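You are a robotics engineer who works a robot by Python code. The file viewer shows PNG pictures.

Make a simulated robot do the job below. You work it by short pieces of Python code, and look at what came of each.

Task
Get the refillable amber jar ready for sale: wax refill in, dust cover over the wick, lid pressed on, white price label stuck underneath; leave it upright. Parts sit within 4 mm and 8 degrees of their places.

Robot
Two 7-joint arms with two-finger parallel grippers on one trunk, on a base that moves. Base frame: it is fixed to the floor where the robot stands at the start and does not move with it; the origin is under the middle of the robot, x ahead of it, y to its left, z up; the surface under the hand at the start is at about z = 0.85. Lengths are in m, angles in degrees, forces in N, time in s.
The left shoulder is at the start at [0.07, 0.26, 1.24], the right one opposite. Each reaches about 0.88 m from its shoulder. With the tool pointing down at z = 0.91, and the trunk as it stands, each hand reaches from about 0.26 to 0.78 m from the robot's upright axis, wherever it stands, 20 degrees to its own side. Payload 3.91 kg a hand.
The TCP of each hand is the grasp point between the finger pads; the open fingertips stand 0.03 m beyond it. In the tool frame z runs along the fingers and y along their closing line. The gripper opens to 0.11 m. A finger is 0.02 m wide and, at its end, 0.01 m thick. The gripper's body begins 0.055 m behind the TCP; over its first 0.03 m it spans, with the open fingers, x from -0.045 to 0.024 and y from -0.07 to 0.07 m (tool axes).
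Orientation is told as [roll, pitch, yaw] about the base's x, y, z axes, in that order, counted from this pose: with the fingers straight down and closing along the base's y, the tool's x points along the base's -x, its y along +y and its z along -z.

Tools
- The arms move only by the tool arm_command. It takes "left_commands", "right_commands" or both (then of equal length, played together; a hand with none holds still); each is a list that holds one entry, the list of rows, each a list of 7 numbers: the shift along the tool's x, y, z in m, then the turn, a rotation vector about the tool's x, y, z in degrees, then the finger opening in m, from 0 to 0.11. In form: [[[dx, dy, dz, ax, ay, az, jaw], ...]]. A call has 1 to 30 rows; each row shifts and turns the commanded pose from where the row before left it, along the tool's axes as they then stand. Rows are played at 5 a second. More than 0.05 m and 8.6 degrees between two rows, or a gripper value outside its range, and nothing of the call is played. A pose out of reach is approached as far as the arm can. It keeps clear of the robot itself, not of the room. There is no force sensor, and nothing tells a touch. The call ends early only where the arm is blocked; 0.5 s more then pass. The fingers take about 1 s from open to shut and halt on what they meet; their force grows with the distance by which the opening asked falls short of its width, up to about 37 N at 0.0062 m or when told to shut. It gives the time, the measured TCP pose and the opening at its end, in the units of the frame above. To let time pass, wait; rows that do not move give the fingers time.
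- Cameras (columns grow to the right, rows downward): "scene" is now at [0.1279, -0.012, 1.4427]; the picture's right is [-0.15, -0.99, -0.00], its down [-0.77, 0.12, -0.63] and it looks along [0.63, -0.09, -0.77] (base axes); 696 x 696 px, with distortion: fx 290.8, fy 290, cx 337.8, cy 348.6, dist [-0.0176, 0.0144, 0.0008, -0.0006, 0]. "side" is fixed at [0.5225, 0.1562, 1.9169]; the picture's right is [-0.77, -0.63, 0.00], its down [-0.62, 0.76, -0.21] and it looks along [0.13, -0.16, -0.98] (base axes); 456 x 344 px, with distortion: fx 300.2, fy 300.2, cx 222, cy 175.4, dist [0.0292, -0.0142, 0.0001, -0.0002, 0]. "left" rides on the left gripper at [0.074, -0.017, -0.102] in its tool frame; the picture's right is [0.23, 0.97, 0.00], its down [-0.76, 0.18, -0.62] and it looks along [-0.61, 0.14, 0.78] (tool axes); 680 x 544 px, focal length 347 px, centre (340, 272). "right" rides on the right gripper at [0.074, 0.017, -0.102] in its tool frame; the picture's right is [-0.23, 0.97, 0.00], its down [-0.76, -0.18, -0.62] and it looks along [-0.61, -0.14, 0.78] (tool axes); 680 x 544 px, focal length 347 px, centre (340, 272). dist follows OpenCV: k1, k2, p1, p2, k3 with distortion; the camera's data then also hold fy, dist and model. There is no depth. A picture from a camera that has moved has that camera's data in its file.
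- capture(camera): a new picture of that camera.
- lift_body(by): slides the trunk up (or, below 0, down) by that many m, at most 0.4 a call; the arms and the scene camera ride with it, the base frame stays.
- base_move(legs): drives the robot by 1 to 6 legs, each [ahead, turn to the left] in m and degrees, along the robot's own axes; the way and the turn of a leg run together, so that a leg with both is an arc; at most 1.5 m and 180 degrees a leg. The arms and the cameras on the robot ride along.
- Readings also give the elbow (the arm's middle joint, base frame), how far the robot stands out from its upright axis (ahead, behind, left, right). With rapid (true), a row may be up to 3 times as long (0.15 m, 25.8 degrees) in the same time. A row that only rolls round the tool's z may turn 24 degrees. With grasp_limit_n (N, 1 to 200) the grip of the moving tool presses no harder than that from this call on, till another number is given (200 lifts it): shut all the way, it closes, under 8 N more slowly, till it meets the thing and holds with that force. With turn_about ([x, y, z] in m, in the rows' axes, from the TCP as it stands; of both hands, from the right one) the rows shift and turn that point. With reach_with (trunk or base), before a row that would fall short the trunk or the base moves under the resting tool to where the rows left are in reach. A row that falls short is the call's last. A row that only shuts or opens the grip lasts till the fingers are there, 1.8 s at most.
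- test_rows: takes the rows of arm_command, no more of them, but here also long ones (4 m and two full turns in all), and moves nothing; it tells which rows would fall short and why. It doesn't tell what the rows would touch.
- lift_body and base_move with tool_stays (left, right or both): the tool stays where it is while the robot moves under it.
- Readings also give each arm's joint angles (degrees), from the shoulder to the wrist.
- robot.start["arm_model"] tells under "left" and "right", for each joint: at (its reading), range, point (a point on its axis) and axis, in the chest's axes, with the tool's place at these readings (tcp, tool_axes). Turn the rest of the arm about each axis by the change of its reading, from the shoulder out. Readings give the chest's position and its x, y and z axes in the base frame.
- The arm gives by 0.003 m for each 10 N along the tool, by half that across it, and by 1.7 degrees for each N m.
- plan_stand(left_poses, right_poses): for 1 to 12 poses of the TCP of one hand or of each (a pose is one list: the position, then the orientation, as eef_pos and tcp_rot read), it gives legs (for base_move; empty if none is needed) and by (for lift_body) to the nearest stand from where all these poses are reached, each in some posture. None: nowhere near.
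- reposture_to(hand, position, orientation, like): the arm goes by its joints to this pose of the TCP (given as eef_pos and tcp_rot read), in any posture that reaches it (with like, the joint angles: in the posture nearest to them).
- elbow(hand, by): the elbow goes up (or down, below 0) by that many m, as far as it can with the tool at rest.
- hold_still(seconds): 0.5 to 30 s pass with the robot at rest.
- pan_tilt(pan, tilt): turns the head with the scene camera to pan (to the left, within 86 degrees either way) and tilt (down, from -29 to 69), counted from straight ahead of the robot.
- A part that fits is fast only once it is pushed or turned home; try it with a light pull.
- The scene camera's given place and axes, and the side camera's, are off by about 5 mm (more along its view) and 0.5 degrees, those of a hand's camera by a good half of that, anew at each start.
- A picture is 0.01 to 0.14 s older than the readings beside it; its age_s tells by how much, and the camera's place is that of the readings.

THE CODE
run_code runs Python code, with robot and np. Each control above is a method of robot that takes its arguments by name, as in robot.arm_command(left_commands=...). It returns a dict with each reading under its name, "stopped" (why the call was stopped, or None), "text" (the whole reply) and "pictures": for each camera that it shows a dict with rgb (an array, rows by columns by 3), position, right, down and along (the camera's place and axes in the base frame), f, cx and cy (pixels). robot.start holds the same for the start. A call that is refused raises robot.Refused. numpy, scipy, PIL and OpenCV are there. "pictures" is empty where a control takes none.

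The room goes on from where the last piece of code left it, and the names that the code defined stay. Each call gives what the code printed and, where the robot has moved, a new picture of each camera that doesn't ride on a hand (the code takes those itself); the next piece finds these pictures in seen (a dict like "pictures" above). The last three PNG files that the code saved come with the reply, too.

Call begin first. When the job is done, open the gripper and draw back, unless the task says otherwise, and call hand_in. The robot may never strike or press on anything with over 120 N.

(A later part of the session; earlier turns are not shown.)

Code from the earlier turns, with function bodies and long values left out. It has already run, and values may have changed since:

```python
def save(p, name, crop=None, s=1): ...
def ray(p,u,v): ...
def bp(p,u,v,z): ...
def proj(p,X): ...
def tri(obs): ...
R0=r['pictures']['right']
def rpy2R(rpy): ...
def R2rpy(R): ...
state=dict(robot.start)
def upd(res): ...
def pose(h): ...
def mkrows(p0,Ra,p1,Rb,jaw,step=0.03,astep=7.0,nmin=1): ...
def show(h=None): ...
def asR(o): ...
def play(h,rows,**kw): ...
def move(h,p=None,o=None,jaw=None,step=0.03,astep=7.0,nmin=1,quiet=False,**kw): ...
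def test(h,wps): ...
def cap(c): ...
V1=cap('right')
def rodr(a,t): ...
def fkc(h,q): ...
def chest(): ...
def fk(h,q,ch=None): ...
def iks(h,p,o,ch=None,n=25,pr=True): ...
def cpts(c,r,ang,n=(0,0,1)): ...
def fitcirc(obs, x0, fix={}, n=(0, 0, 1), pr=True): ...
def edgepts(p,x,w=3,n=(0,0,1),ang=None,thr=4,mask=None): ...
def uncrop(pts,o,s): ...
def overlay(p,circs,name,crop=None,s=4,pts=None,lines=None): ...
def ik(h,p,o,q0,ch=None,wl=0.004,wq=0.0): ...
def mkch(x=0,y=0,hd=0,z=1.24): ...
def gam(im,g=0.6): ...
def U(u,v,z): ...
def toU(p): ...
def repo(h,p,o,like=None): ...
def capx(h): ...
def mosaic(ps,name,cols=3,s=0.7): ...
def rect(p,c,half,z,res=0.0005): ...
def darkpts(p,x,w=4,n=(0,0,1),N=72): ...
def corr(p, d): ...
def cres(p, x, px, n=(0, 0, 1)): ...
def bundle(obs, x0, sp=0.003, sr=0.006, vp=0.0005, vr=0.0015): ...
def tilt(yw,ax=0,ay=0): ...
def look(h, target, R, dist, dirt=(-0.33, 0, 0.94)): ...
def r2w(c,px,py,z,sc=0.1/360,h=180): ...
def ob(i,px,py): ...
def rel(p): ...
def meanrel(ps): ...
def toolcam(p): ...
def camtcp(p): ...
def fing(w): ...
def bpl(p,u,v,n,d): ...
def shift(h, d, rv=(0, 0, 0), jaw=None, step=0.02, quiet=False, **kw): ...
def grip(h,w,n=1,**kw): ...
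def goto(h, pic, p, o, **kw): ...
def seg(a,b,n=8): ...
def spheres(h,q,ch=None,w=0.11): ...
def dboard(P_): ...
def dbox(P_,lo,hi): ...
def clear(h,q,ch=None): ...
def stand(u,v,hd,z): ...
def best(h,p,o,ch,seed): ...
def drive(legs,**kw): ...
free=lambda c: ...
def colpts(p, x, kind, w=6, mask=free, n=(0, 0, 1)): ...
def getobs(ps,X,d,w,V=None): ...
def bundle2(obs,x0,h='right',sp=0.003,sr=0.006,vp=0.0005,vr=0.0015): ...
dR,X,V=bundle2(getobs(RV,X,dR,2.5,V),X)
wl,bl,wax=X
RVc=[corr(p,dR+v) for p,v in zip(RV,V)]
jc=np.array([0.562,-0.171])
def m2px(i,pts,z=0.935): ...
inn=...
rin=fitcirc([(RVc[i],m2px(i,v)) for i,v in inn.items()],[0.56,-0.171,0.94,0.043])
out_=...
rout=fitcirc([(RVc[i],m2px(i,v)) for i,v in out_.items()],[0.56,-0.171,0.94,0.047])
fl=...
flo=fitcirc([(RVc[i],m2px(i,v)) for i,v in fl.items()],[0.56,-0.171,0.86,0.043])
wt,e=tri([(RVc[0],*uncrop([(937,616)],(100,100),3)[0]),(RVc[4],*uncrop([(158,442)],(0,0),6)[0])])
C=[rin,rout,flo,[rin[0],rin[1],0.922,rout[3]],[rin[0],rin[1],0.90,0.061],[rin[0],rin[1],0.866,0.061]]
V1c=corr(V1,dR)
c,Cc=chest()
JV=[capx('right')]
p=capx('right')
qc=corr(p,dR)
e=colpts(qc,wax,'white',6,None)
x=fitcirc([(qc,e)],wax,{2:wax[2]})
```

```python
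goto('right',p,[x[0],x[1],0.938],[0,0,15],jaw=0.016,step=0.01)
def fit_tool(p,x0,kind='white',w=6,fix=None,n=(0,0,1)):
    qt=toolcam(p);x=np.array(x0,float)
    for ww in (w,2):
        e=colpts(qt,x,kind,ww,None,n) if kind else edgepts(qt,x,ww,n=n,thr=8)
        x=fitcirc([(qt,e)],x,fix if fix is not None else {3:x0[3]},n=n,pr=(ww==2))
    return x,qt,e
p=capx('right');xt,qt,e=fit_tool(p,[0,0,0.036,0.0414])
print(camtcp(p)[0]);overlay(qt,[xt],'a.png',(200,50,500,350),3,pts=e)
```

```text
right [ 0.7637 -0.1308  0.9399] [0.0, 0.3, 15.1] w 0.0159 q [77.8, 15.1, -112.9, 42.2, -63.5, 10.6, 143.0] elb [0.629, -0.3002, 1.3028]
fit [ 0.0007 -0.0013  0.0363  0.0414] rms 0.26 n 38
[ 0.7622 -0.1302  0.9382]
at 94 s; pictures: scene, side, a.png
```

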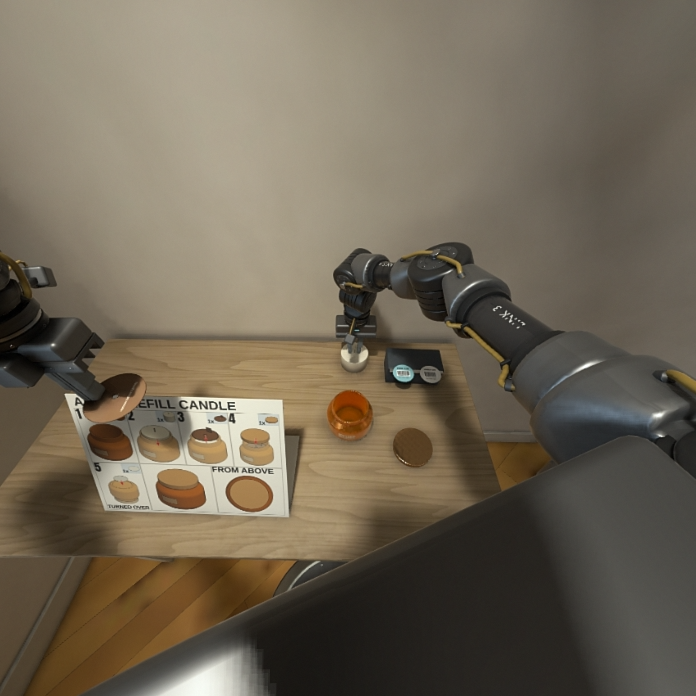

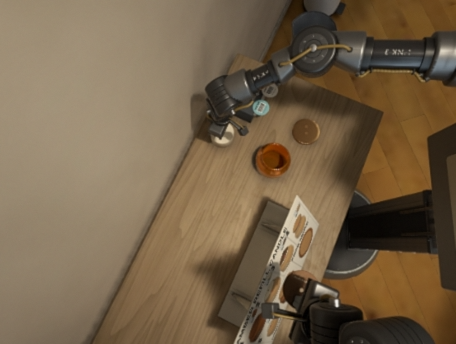

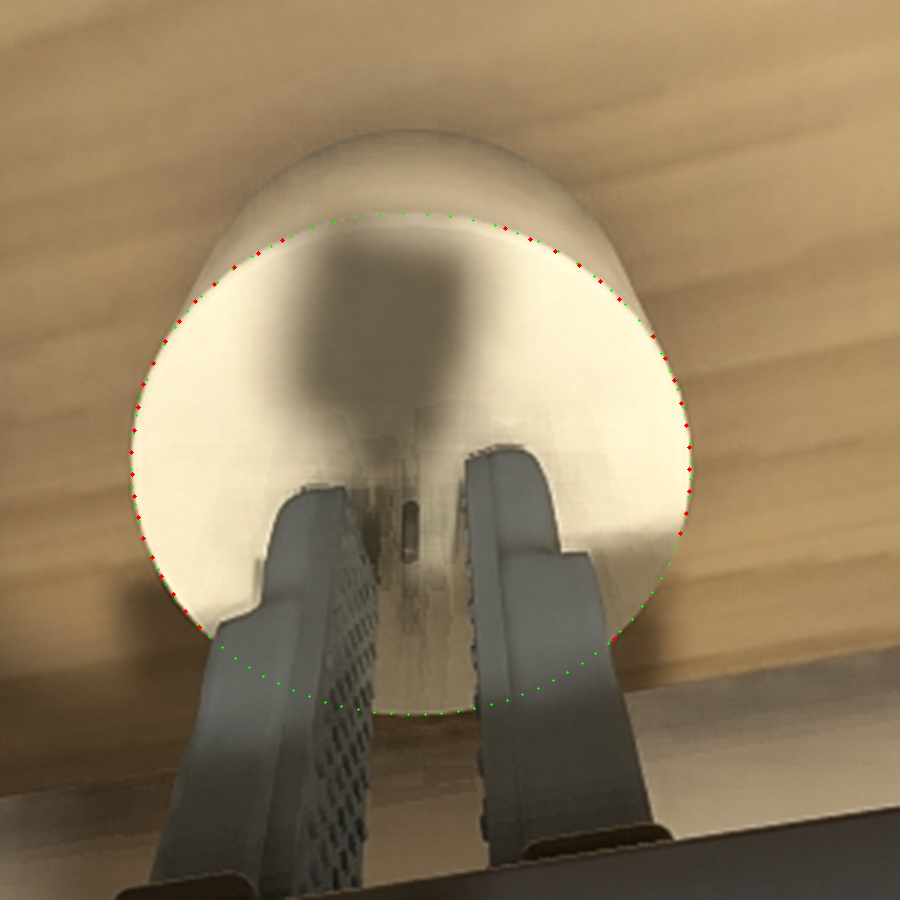

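```python
shift('right',[0.0007,-0.0013,0.004])
grip('right',0.007)
grip('right',0.0,grasp_limit_n=25)
p=capx('right');xt,qt,e=fit_tool(p,[0,0,0.032,0.0414])
shift('right',[0,0,-0.010],step=0.003)
p=capx('right');xt,qt,e=fit_tool(p,xt)
upd(robot.hold_still(seconds=3))
p=capx('right');xt,qt,e=fit_tool(p,xt)
print(camtcp(p)[0]);overlay(qt,[xt],'a.png',(200,50,500,350),3,pts=e)
```

```text
right [ 0.7641 -0.133   0.9339] [0.0, 0.3, 15.1] w 0.0159 q [77.3, 14.9, -112.9, 41.6, -63.1, 10.6, 142.8] elb [0.6275, -0.3013, 1.2998]
right [ 0.7644 -0.1329  0.9338] [0.1, 0.3, 15.0] w 0.0078 q [77.2, 14.9, -112.9, 41.4, -63.1, 10.7, 142.9] elb [0.6282, -0.3002, 1.2999]
right [ 0.7637 -0.1328  0.9339] [0.1, 0.3, 15.0] w 0.002 q [77.2, 14.9, -112.8, 41.6, -63.1, 10.5, 143.0] elb [0.6282, -0.3002, 1.2999]
fit [-0.0004 -0.0003  0.0318  0.0414] rms 0.26 n 34
right [ 0.7633 -0.1324  0.9447] [0.1, 0.3, 15.0] w 0.0019 q [79.1, 15.8, -115.1, 45.0, -62.3, 11.6, 145.7] elb [0.6325, -0.3053, 1.3082]
fit [-0.0004 -0.0003  0.0318  0.0414] rms 0.26 n 37
fit [-0.0004 -0.0003  0.0318  0.0414] rms 0.26 n 36
[ 0.761  -0.1332  0.9436]
at 101 s; pictures: scene, side, a.png
```

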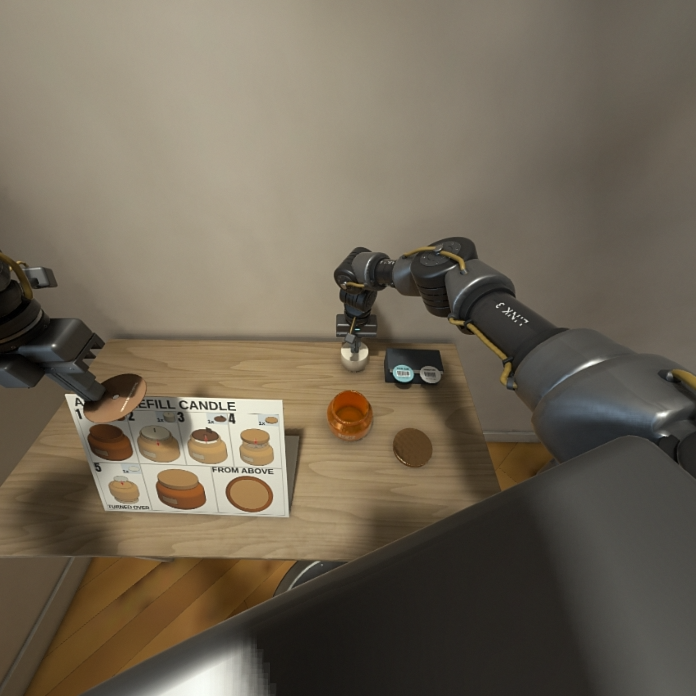

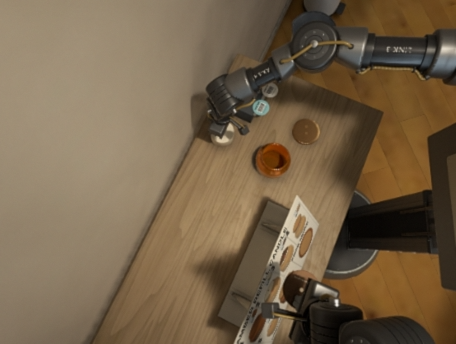

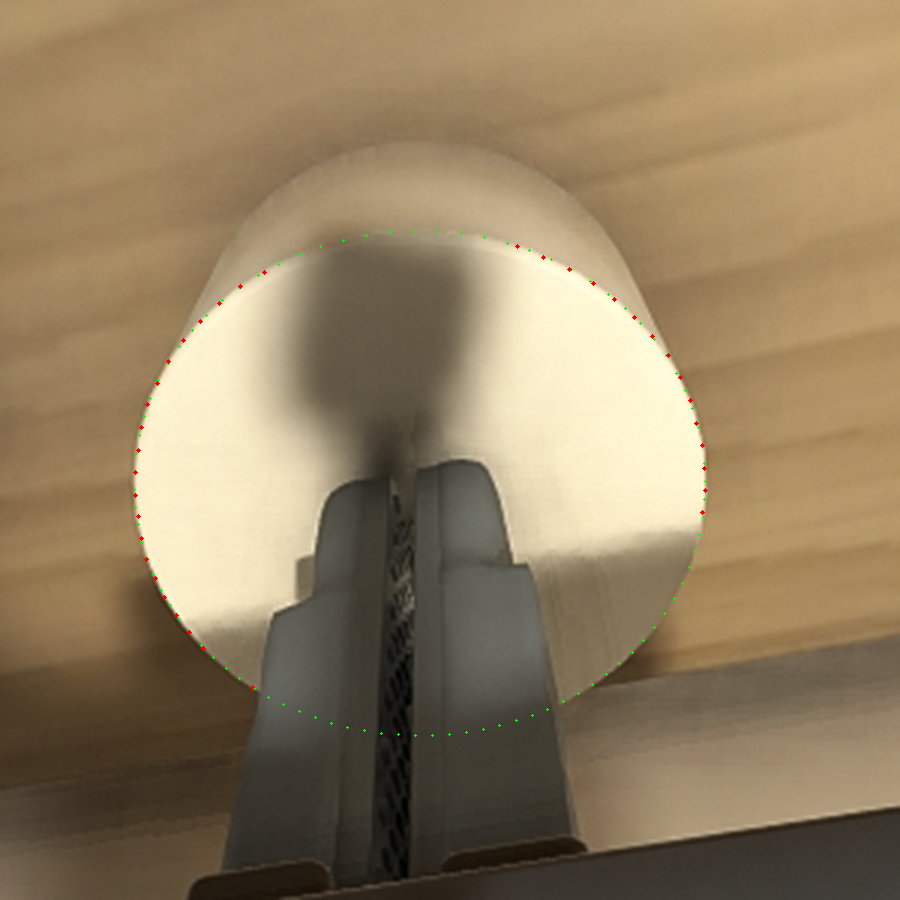

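```python
waxT=xt.copy()
for p in JV:
    qc=corr(p,dR);e=edgepts(qc,rin,2.5,thr=15,mask=free);fitcirc([(qc,e)],rin,{2:0.94})
overlay(qc,[rin,rout],'b.png',(150,0,530,330),3,pts=e)
move('right',[0.72,-0.14,0.97],[0,0,20],step=0.012,quiet=True)
move('right',[0.68,-0.148,1.04],[0,0,30],step=0.012,astep=3,quiet=True)
move('right',[0.56,-0.1705,1.04],[0,0,58],step=0.012,astep=3)
p=capx('right');xt,qt,e=fit_tool(p,waxT)
t,R=camtcp(p);print(t,R2rpy(R))
overlay(corr(p,dR),[rin,rout,np.r_[t+R@(xt[:3]+[0,0,0.052]),0.041]],'a.png',(180,30,500,330),3.5)
```

```text
fit [ 0.5592 -0.1701  0.94    0.0428] rms 1.11 n 36
fit [ 0.5603 -0.1697  0.94    0.043 ] rms 0.76 n 55
right [ 0.5588 -0.1712  1.0402] [0.4, 0.1, 57.7] w 0.0019 q [87.8, 27.3, -107.6, 111.5, -73.0, -8.2, 151.7] elb [0.6612, -0.3707, 1.375]
fit [-0.0003 -0.0002  0.0316  0.0414] rms 0.22 n 41
[ 0.5581 -0.1723  1.0399] [ 0.4907  0.4029 57.7518]
at 107 s; pictures: scene, side, b.png, a.png
```

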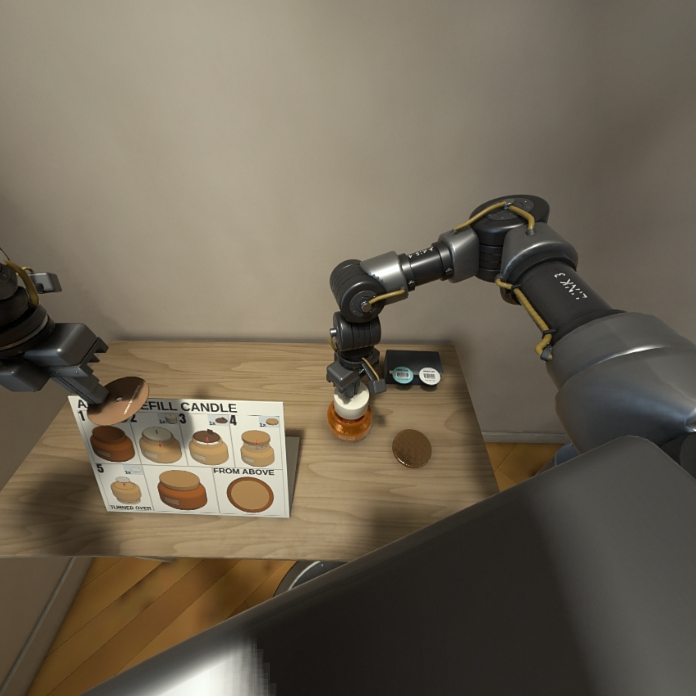

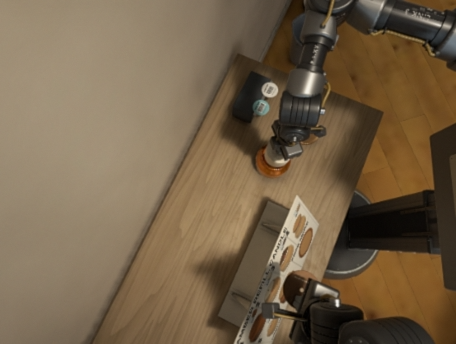

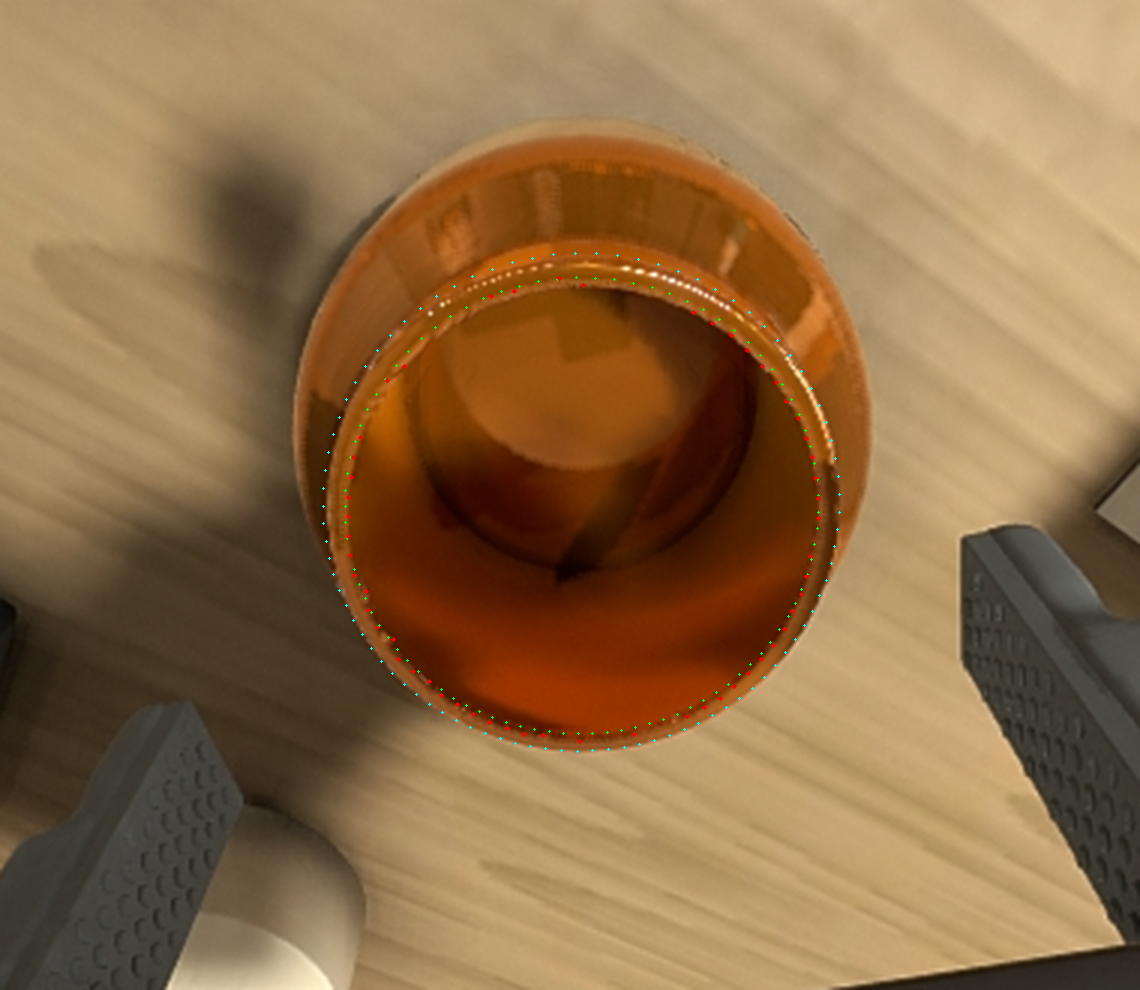

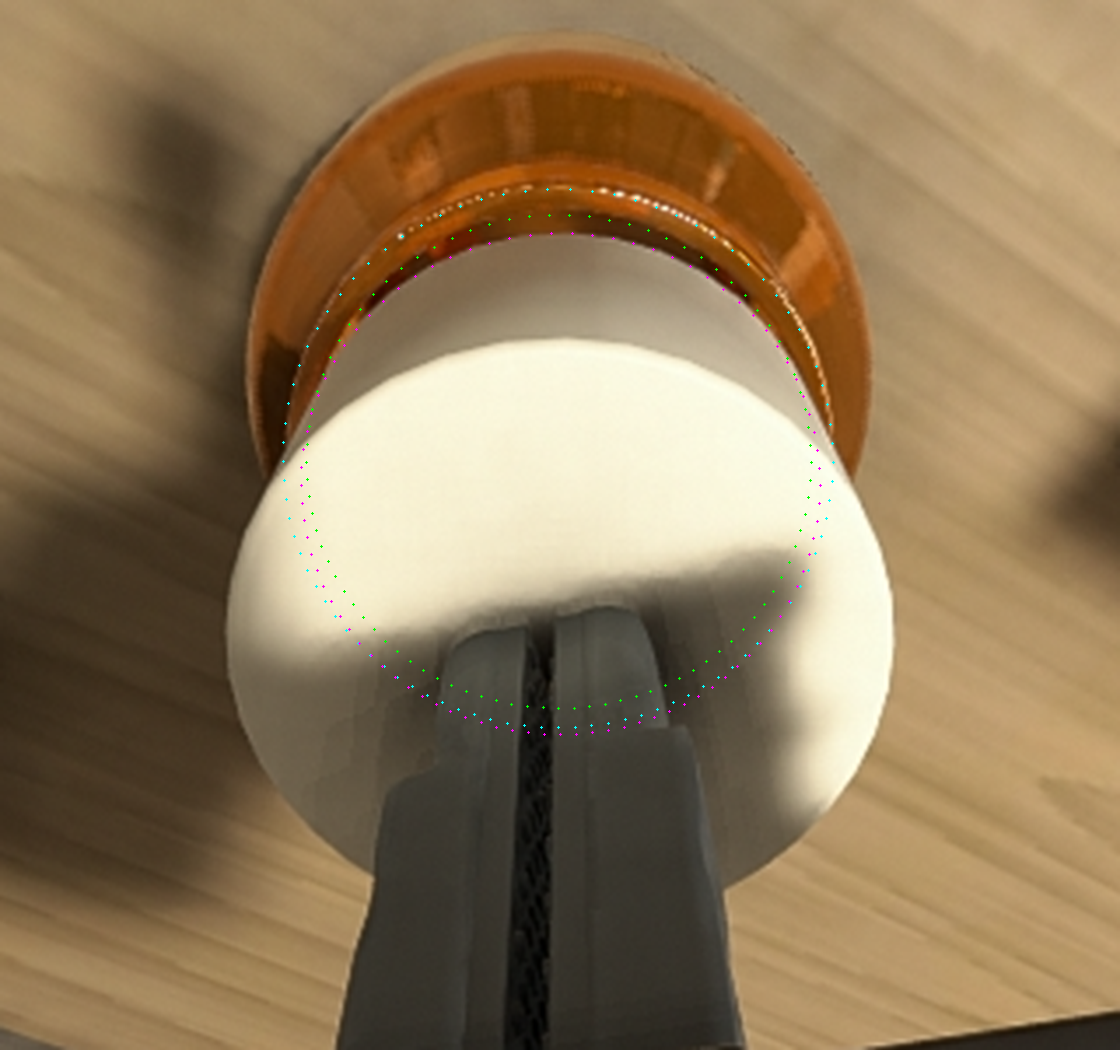

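```python
jar=np.array([0.5599,-0.1701,0.940])
Rg=rpy2R([0,0,58])
goto('right',p,jar+[0,0,0.004]-Rg@(waxT[:3]+[0,0,0.052]),Rg,step=0.005)
p=capx('right');xt,qt,e=fit_tool(p,waxT)
t,R=camtcp(p);print(t,R2rpy(R),'wax bottom',t+R@(xt[:3]+[0,0,0.052]))
overlay(corr(p,dR),[np.r_[jar,0.043],np.r_[jar,0.0468],np.r_[t+R@(xt[:3]+[0,0,0.052]),0.041],[jar[0],jar[1],0.898,0.06]],'a.png',(220,30,460,220),5)
overlay(corr(JV[1],dR),[np.r_[jar,0.043],np.r_[jar,0.0468],[jar[0],jar[1],0.898,0.06]],'b.png',(220,30,460,260),5)
```

```text
right [ 0.5608 -0.1685  1.0285] [-0.2, -0.4, 58.4] w 0.0019 q [89.0, 26.1, -111.2, 111.1, -70.0, -9.0, 151.6] elb [0.6608, -0.3637, 1.381]
fit [-0.0003 -0.0002  0.0316  0.0414] rms 0.23 n 37
[ 0.5607 -0.1676  1.029 ] [-0.1576 -0.4335 58.3209] wax bottom [ 0.5616 -0.167   0.9454]
at 108 s; pictures: scene, side, a.png, b.png
```

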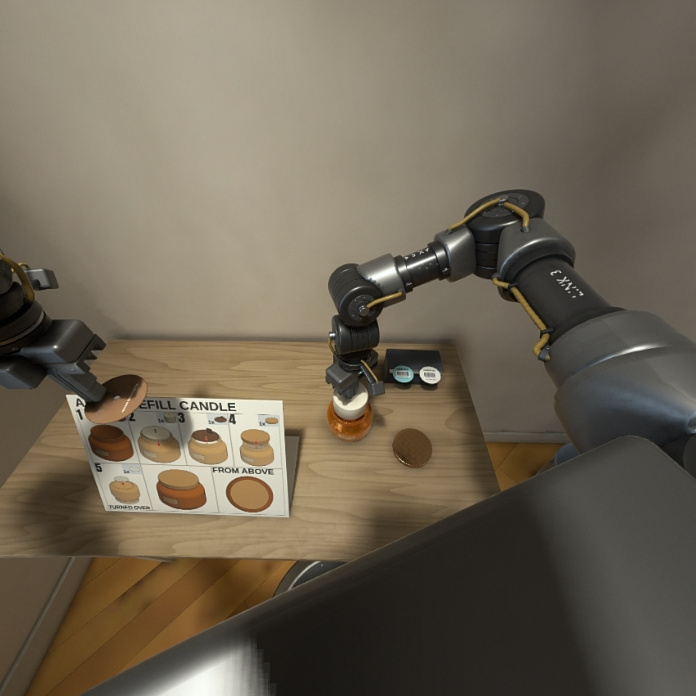

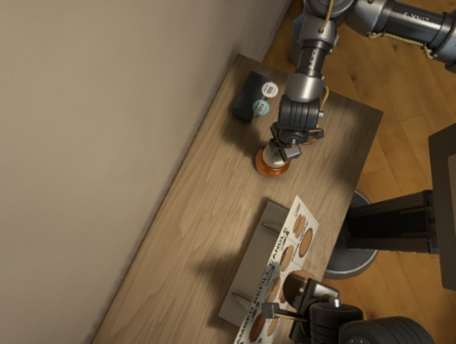

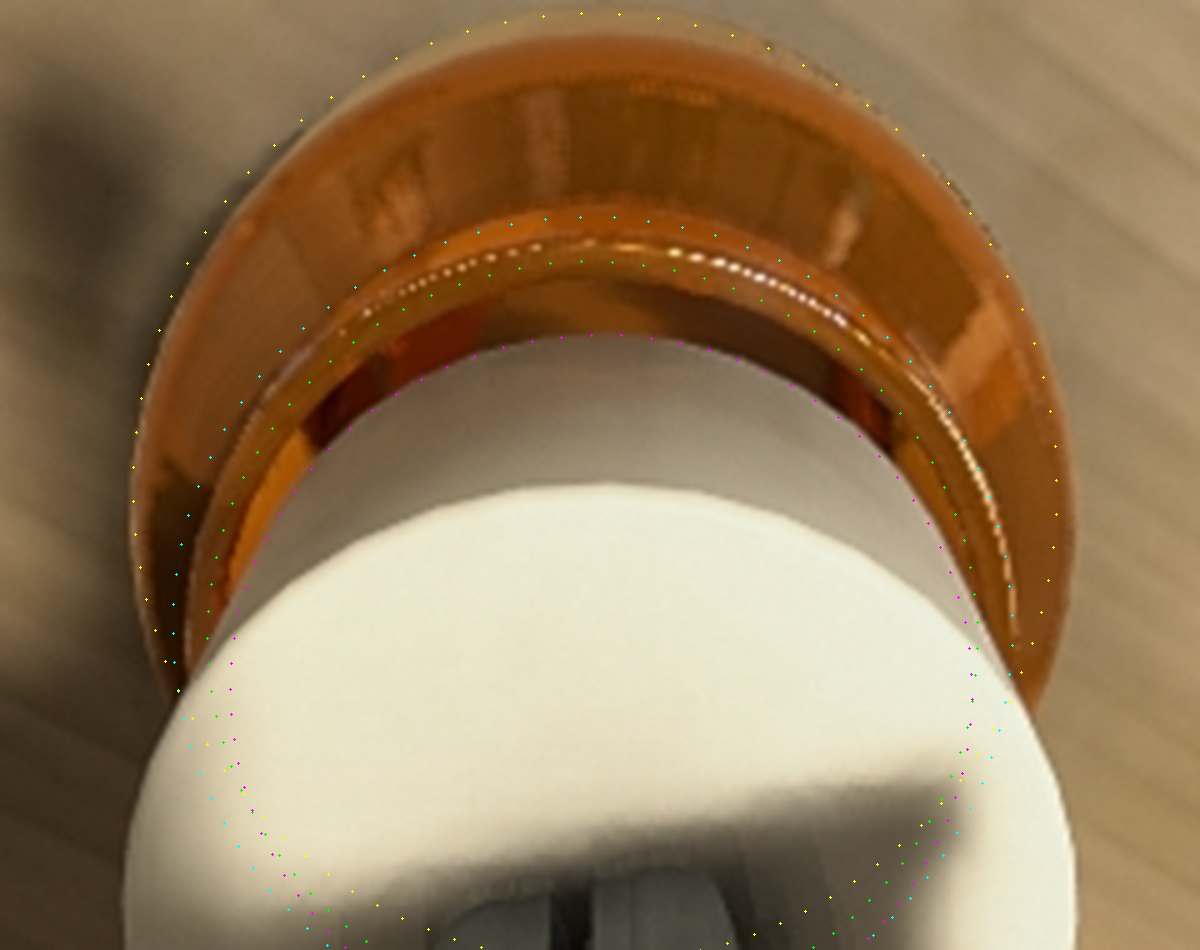

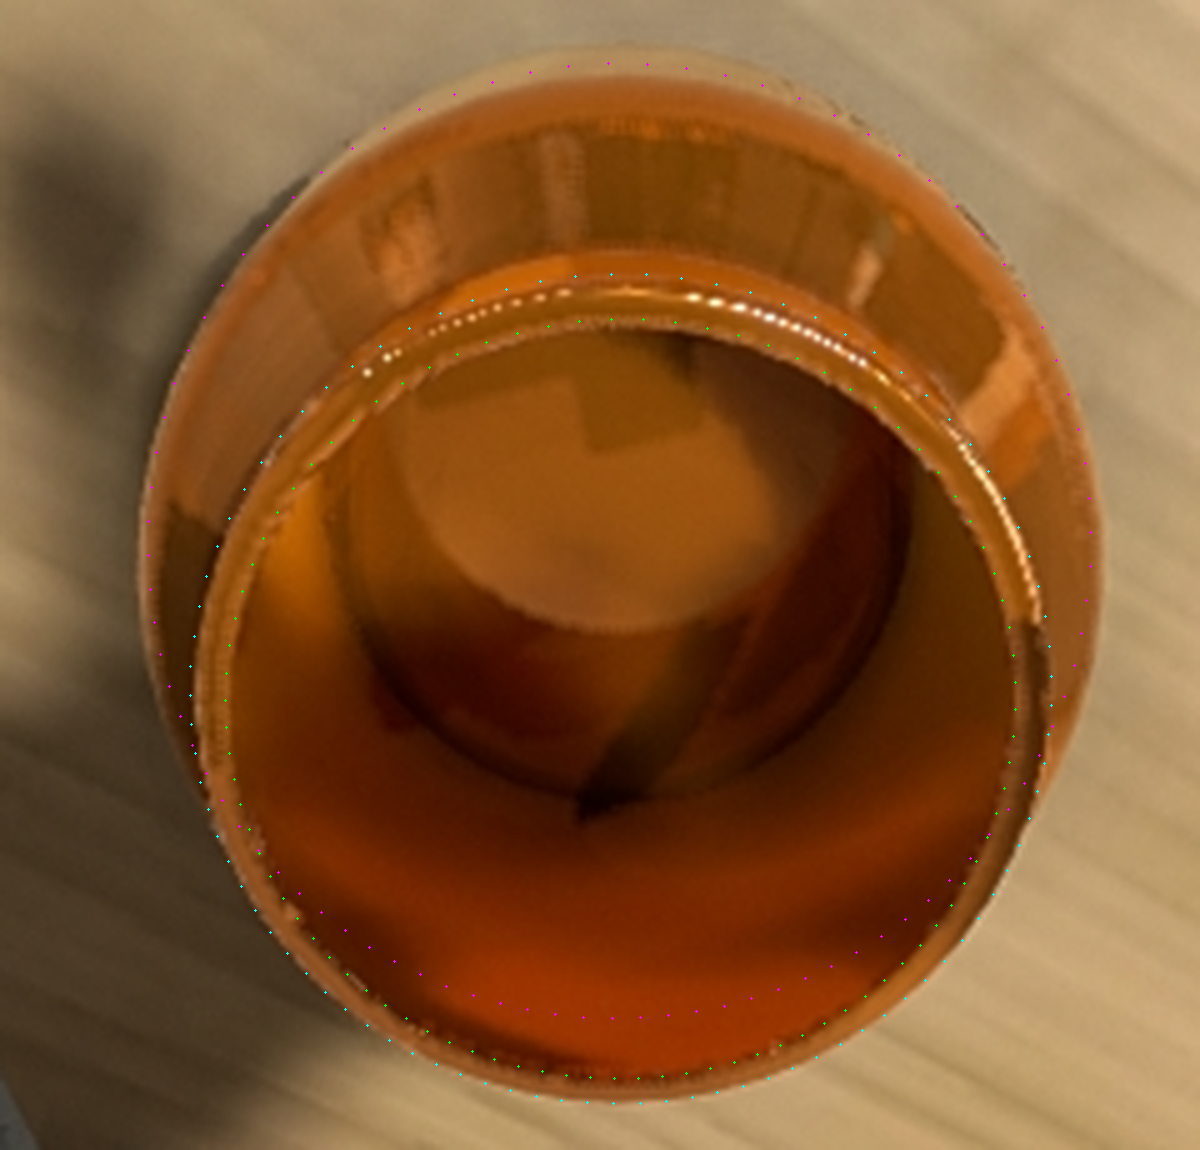

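```python
def rimoff(p,guess,bot,w=3):
    qc=corr(p,dR);t,R=camtcp(p)
    ang0=np.arctan2(R[1,0],R[0,0]);ang=ang0+np.radians(np.arange(-55,75,3))
    e=edgepts(qc,np.r_[guess,0.0428],w,ang=ang,thr=6)
    x=fitcirc([(qc,e)],np.r_[guess,0.0428],{2:guess[2],3:0.0428})
    b=t+R@bot;d=x[:3]-b;print('rim',x,'offset world',d,'tool',R.T@d,R2rpy(R));return x,e,R.T@d
xr=fitcirc([(corr(p,dR),uncrop([(600,277),(480,303),(310,425),(232,565),(720,295),(880,410),(965,545)],(220,30),5))],np.r_[jar,0.0428],{2:0.94,3:0.0428})
bot=waxT[:3]+[0,0,0.052]
d=R.T@(xr[:3]-(t+R@bot));print(d)
shift('right',[d[0]*0.8,d[1]*0.8,0.002],step=0.002)
p=capx('right');xr,e,d=rimoff(p,xr[:3],bot)
t,R=camtcp(p)
overlay(corr(p,dR),[xr,np.r_[t+R@bot,0.041]],'a.png',(220,30,460,220),5,pts=e)
```

```text
fit [ 0.5603 -0.1681  0.94    0.0428] rms 0.94 n 7
[0.0018 0.0005 0.0051]
right [ 0.5602 -0.1702  1.0264] [-0.2, -0.5, 58.4] w 0.0019 q [88.7, 26.2, -111.3, 111.2, -69.9, -9.4, 151.6] elb [0.6635, -0.3648, 1.3771]
fit [ 0.5594 -0.1683  0.94    0.0428] rms 0.65 n 31
rim [ 0.5594 -0.1683  0.94    0.0428] offset world [-0.0008 -0.0004 -0.0023] tool [0.0008 0.0005 0.0023] [-0.1593 -0.4624 58.3611]
at 109 s; pictures: scene, side, a.png
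```

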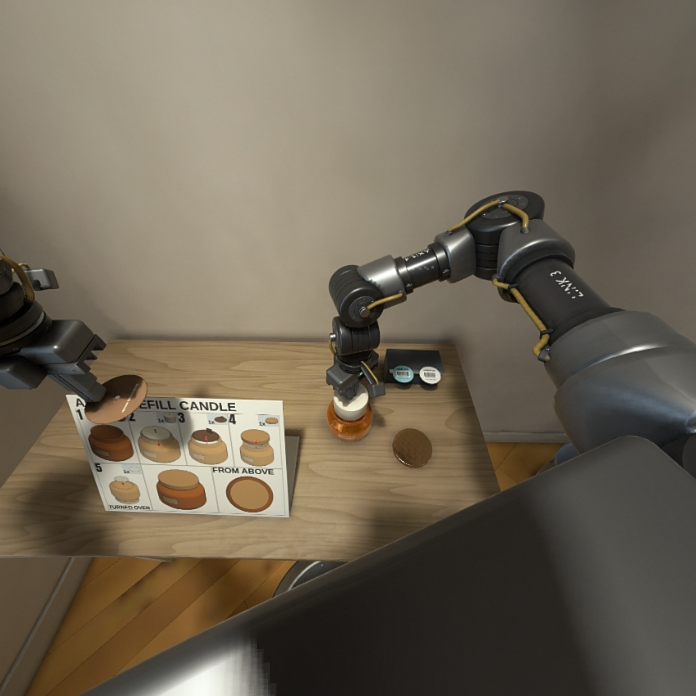

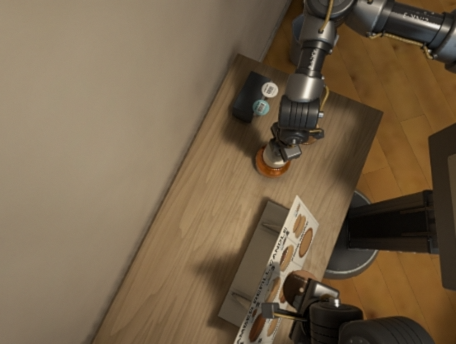

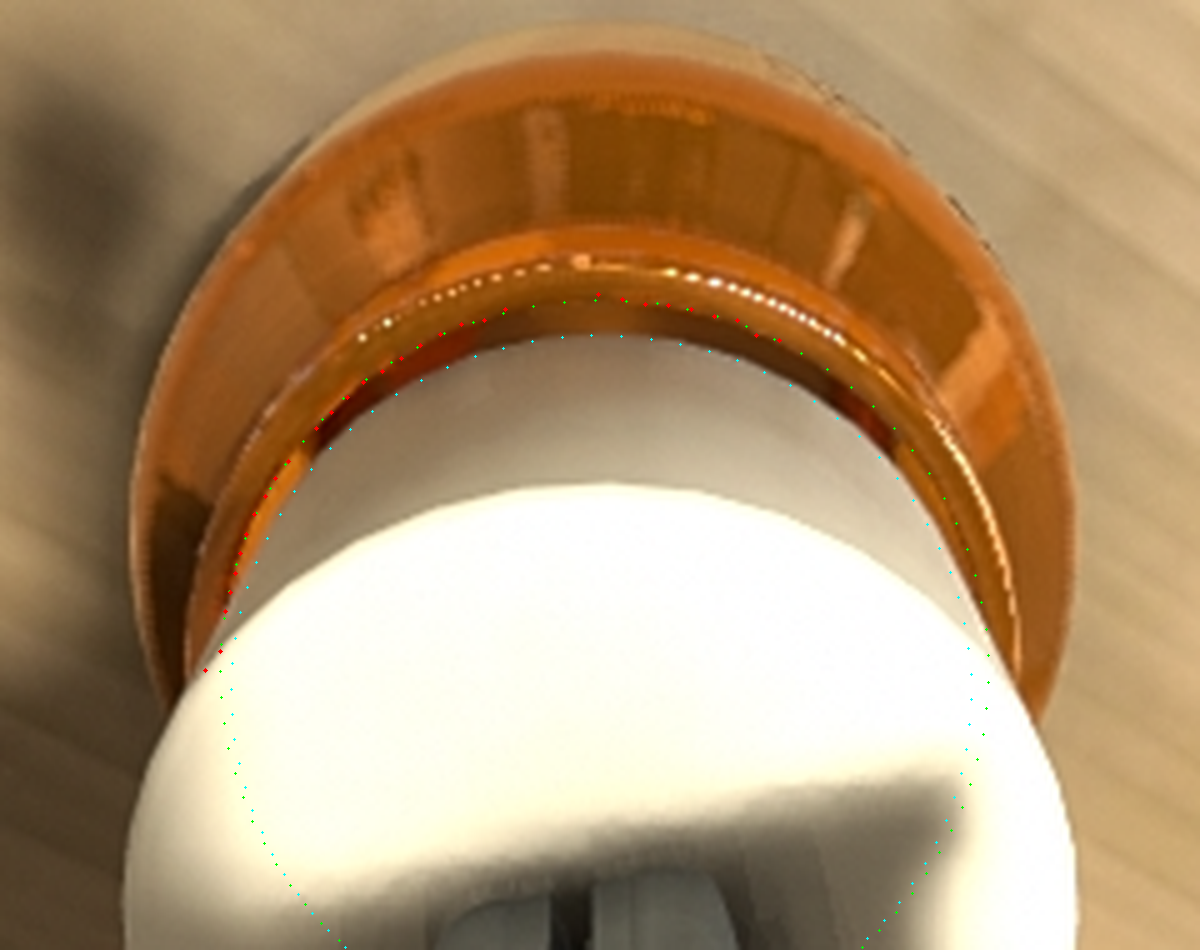

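```python
shift('right',[0.0008,0.0004,0.0],quiet=True)
shift('right',[0,0,0.014],step=0.002)
p=capx('right');xt,qt,e=fit_tool(p,waxT);xr,e,d=rimoff(p,xr[:3],bot)
t,R=camtcp(p);print(t)
overlay(corr(p,dR),[xr,np.r_[t+R@bot,0.041]],'a.png',(200,30,480,300),4,pts=e)
```

```text
right [ 0.5598 -0.1694  1.0119] [-0.2, -0.5, 58.4] w 0.0019 q [86.9, 25.9, -111.7, 109.9, -69.0, -10.8, 150.6] elb [0.6616, -0.3625, 1.3657]
fit [-0.0003 -0.0002  0.0317  0.0414] rms 0.23 n 38
fit [ 0.5593 -0.1677  0.94    0.0428] rms 1.24 n 29
rim [ 0.5593 -0.1677  0.94    0.0428] offset world [-0.0003  0.002   0.0127] tool [-0.0016  0.0012 -0.0127] [-0.1943 -0.4166 58.1935]
[ 0.5586 -0.1702  1.0112]
at 111 s; pictures: scene, side, a.png
```

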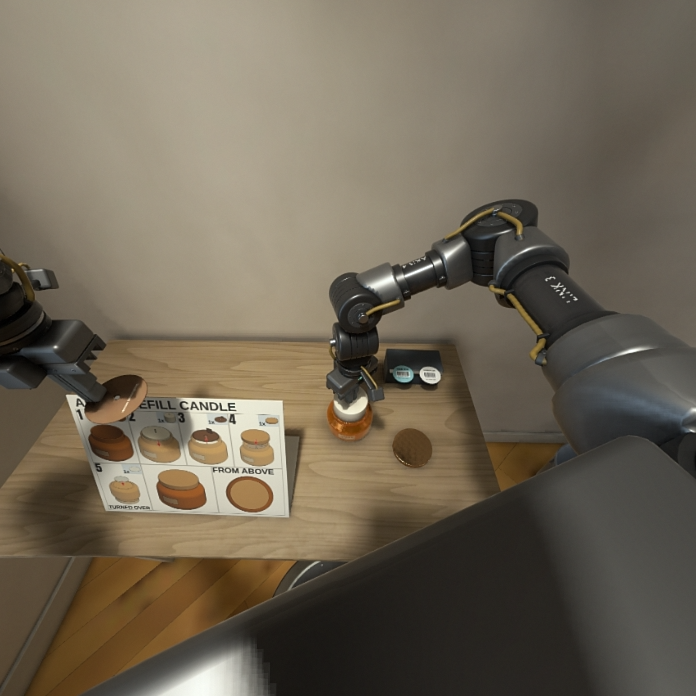

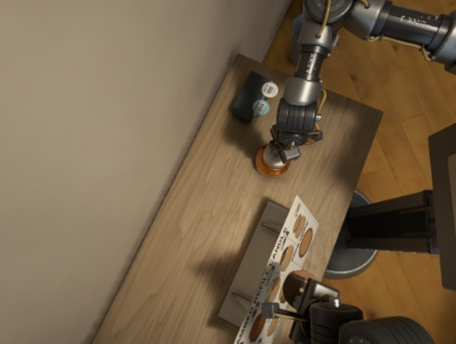

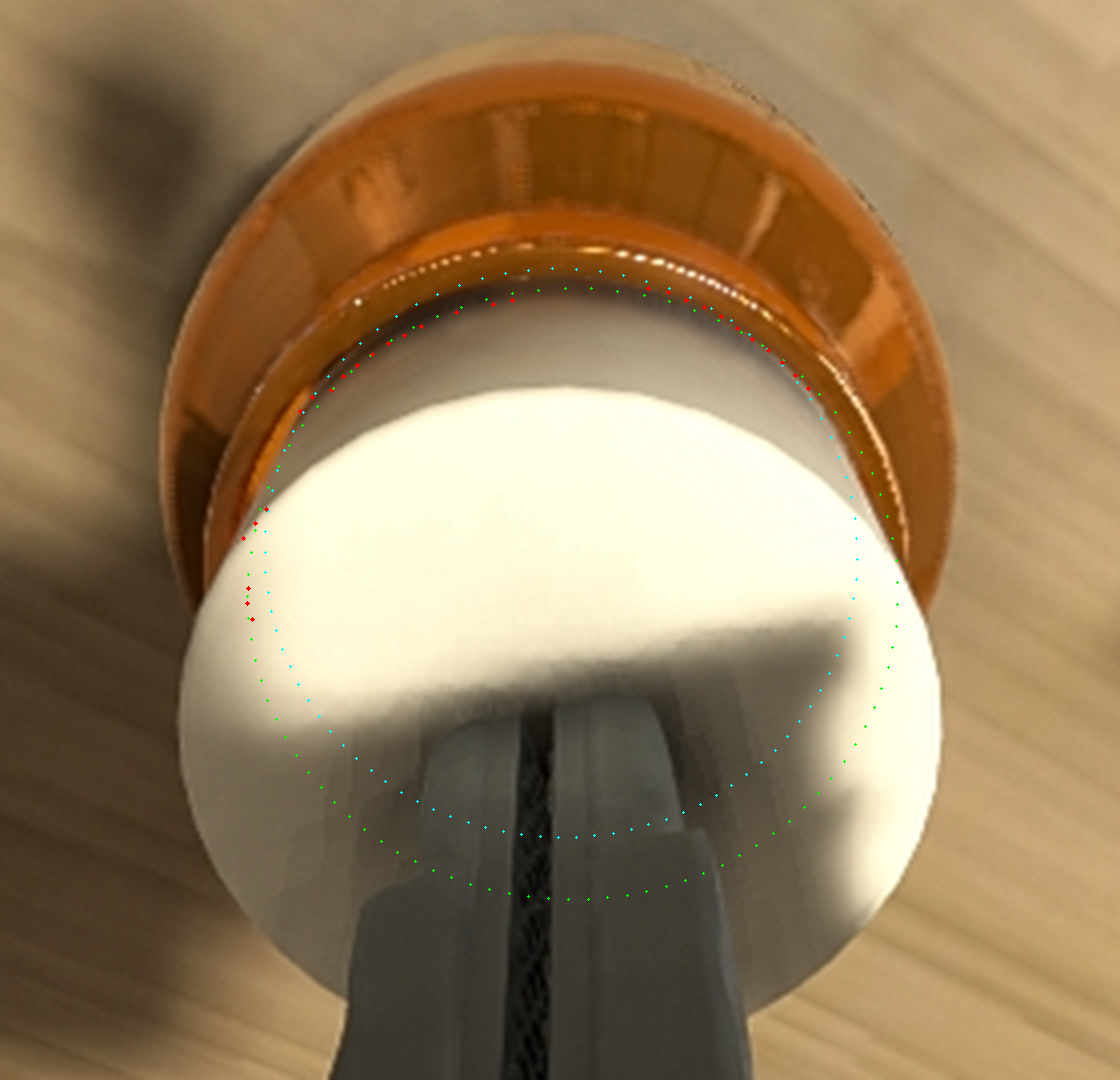

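```python
def wshift(h,dw,**kw):
    R=pose(h)[1];return shift(h,R.T@np.array(dw,float),**kw)
wshift('right',[0,0,-0.03],step=0.003)
p=capx('right');xt,qt,e=fit_tool(p,waxT)
wshift('right',[0,0,-0.031],step=0.003)
p=capx('right');xt,qt,e=fit_tool(p,waxT,kind=None,w=3)
t,R=camtcp(p);print(t)
overlay(corr(p,dR),[np.r_[jar,0.043],np.r_[t+R@waxT[:3],0.0414]],'a.png',(170,50,510,380),3)
```

```text
right [ 0.5589 -0.1713  0.9813] [-0.2, -0.4, 58.4] w 0.0019 q [83.4, 25.5, -112.6, 106.5, -66.9, -13.3, 147.5] elb [0.6577, -0.3613, 1.3439]
fit [-0.0002 -0.0002  0.0315  0.0414] rms 0.23 n 39
right [ 0.5591 -0.1684  0.9512] [-0.2, -0.4, 58.4] w 0.0019 q [79.7, 24.5, -113.4, 102.3, -64.6, -15.3, 144.3] elb [0.6509, -0.3583, 1.3189]
fit [-0.0011 -0.0005  0.0324  0.0414] rms 0.71 n 49
[ 0.5583 -0.1683  0.9503]
at 116 s; pictures: scene, side, a.png
```

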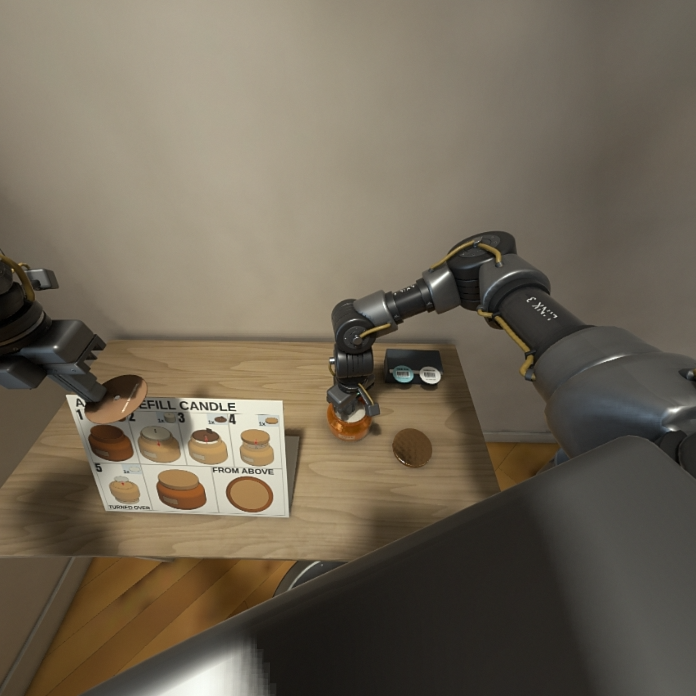

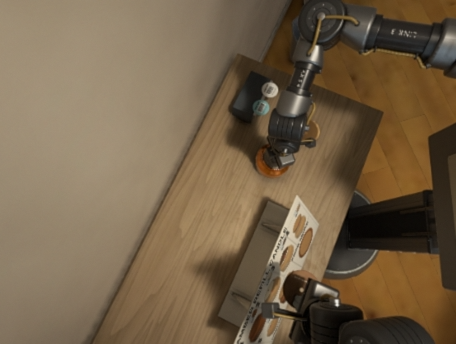

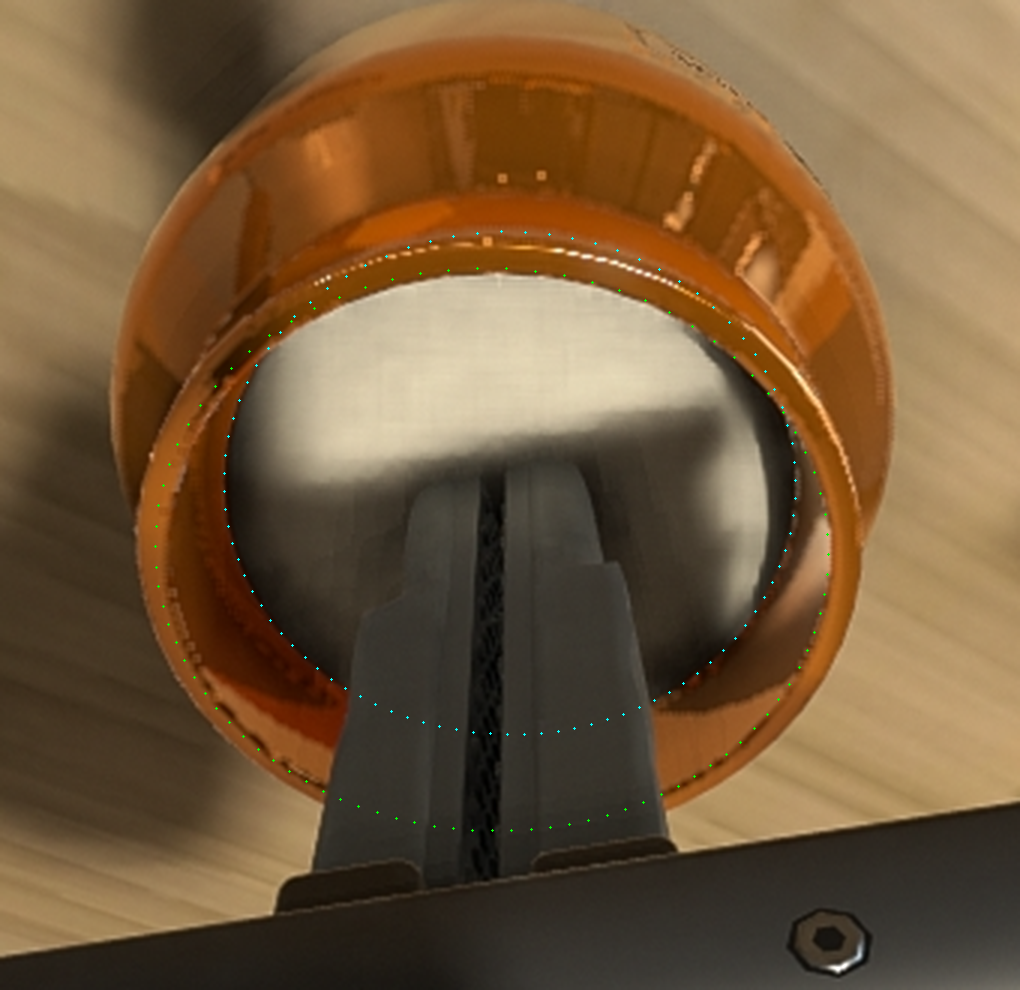

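```python
def rimtool(p,x0,w=4,r=0.0432):
    qt=toolcam(p);x=np.r_[x0[:3],r]
    for ww in (w,2):
        e=edgepts(qt,x,ww,ang=np.radians(np.arange(-130,130,4)),thr=8);x=fitcirc([(qt,e)],x,{3:r},pr=False)
    return x
xr=rimtool(p,np.r_[R.T@(jar-t)]);print(xr)
for i in range(4):
    wshift('right',[0,0,-0.003],step=0.0015,quiet=True)
    p=capx('right');x2=rimtool(p,xr-[0,0,0.002,0]);print(camtcp(p)[0],state['right_eef_pos'],x2);dz=xr[2]-x2[2];xr=x2
    if dz<0.0012: break
overlay(toolcam(p),[xr,waxT],'a.png',(170,50,510,380),3)
```

```text
[-0.0005 -0.0019  0.0113  0.0432]
[ 0.5595 -0.1698  0.9471] [0.56, -0.1695, 0.9477] [-0.0009 -0.0006  0.0091  0.0432]
[ 0.5592 -0.1698  0.9451] [0.5603, -0.1697, 0.9454] [-0.0015 -0.001   0.007   0.0432]
[ 0.5593 -0.1672  0.9433] [0.5604, -0.1693, 0.9448] [-0.0009 -0.0008  0.006   0.0432]
at 118 s; pictures: scene, side, a.png
```

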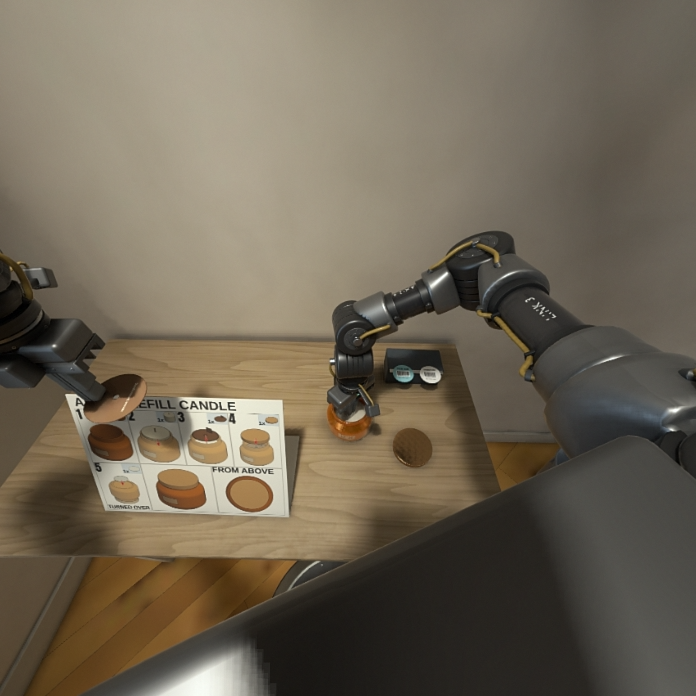

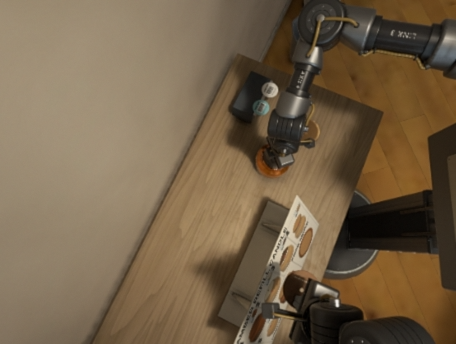

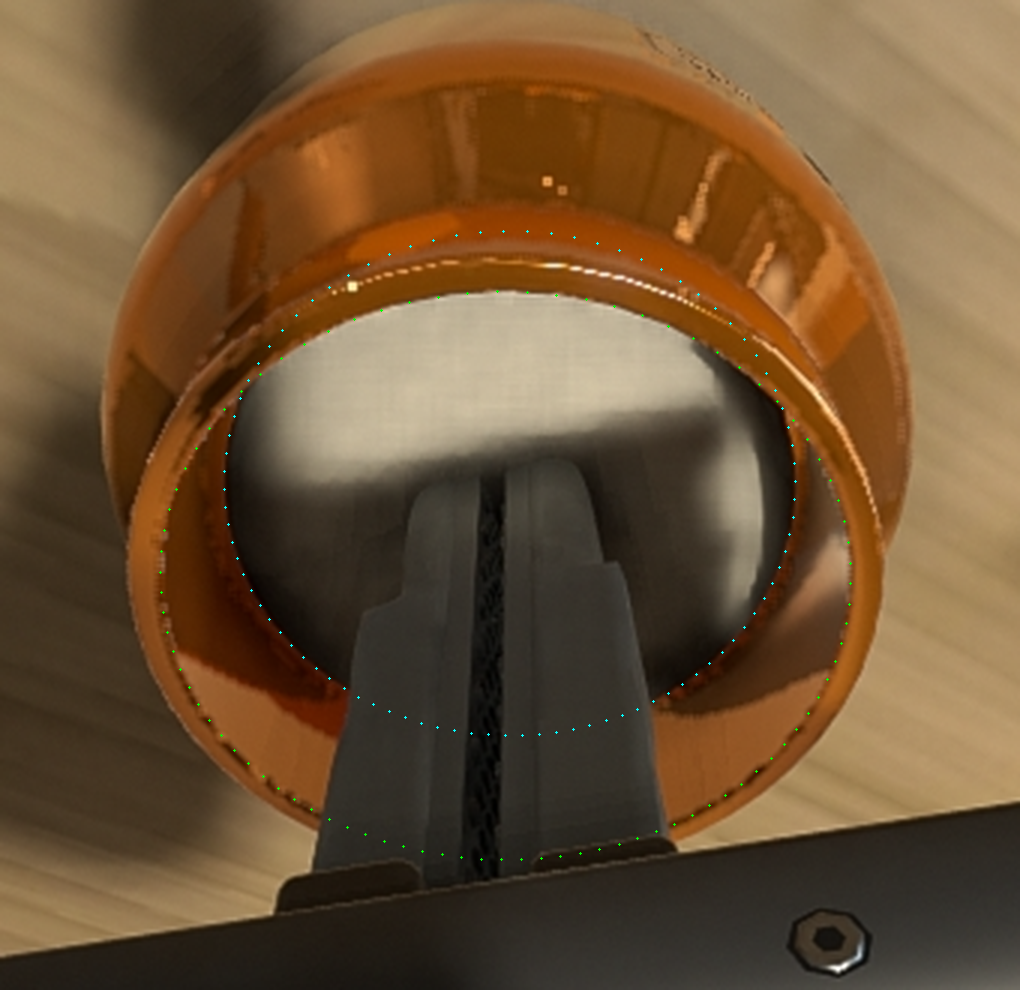

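```python
wshift('right',[0,0,-0.002],step=0.001,quiet=True)
p=capx('right');print(rimtool(p,xr))
wshift('right',[0,0,0.003],step=0.0015,quiet=True)
grip('right',0.014)
wshift('right',[0,0,0.075],step=0.012)
grip('right',0.11)
p=capx('right');qc=corr(p,dR);t,R=camtcp(p)
xr=rimtool(p,R.T@(jar-t));print('rim',t+R@xr[:3])
overlay(qc,[np.r_[t+R@xr[:3],0.0432],[jar[0],jar[1],0.913,0.0414]],'a.png',(200,30,480,300),4)
# jar's front label direction
for pic,px in [(corr(R0,dR),uncrop([(778,133),(970,98),(865,115)],(330,100),4))]:
    for u,v in px:
        o,d=ray(pic,u,v);oo=o[:2]-jar[:2];a_=d[:2]@d[:2];b_=2*oo@d[:2];c_=oo@oo-0.0605**2;s=(-b_-np.sqrt(max(0,b_*b_-4*a_*c_)))/(2*a_);X=o+s*d;print(X,np.degrees(np.arctan2(X[1]-jar[1],X[0]-jar[0])))
```

```text
[-0.0007 -0.0011  0.0057  0.0432]
right [ 0.5594 -0.1704  0.9432] [-0.1, -0.5, 58.4] w 0.0141 q [79.7, 24.4, -114.6, 101.8, -63.2, -15.4, 143.8] elb [0.6515, -0.3567, 1.3133]
right [ 0.5608 -0.1712  1.0171] [-0.1, -0.5, 58.4] w 0.0141 q [87.6, 26.3, -111.5, 110.5, -69.3, -10.2, 150.8] elb [0.6597, -0.3629, 1.3722]
right [ 0.5612 -0.1706  1.0175] [-0.1, -0.5, 58.4] w 0.1101 q [87.6, 26.3, -111.5, 110.3, -69.3, -10.2, 150.6] elb [0.6597, -0.3629, 1.3722]
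rim [ 0.5602 -0.1706  0.9416]
[ 0.5047 -0.1949  0.8746] -155.82158706370961
[ 0.503  -0.1495  0.884 ] 160.0446052864875
[ 0.4999 -0.1781  0.8874] -172.42340347379144
at 123 s; pictures: scene, side, a.png
```

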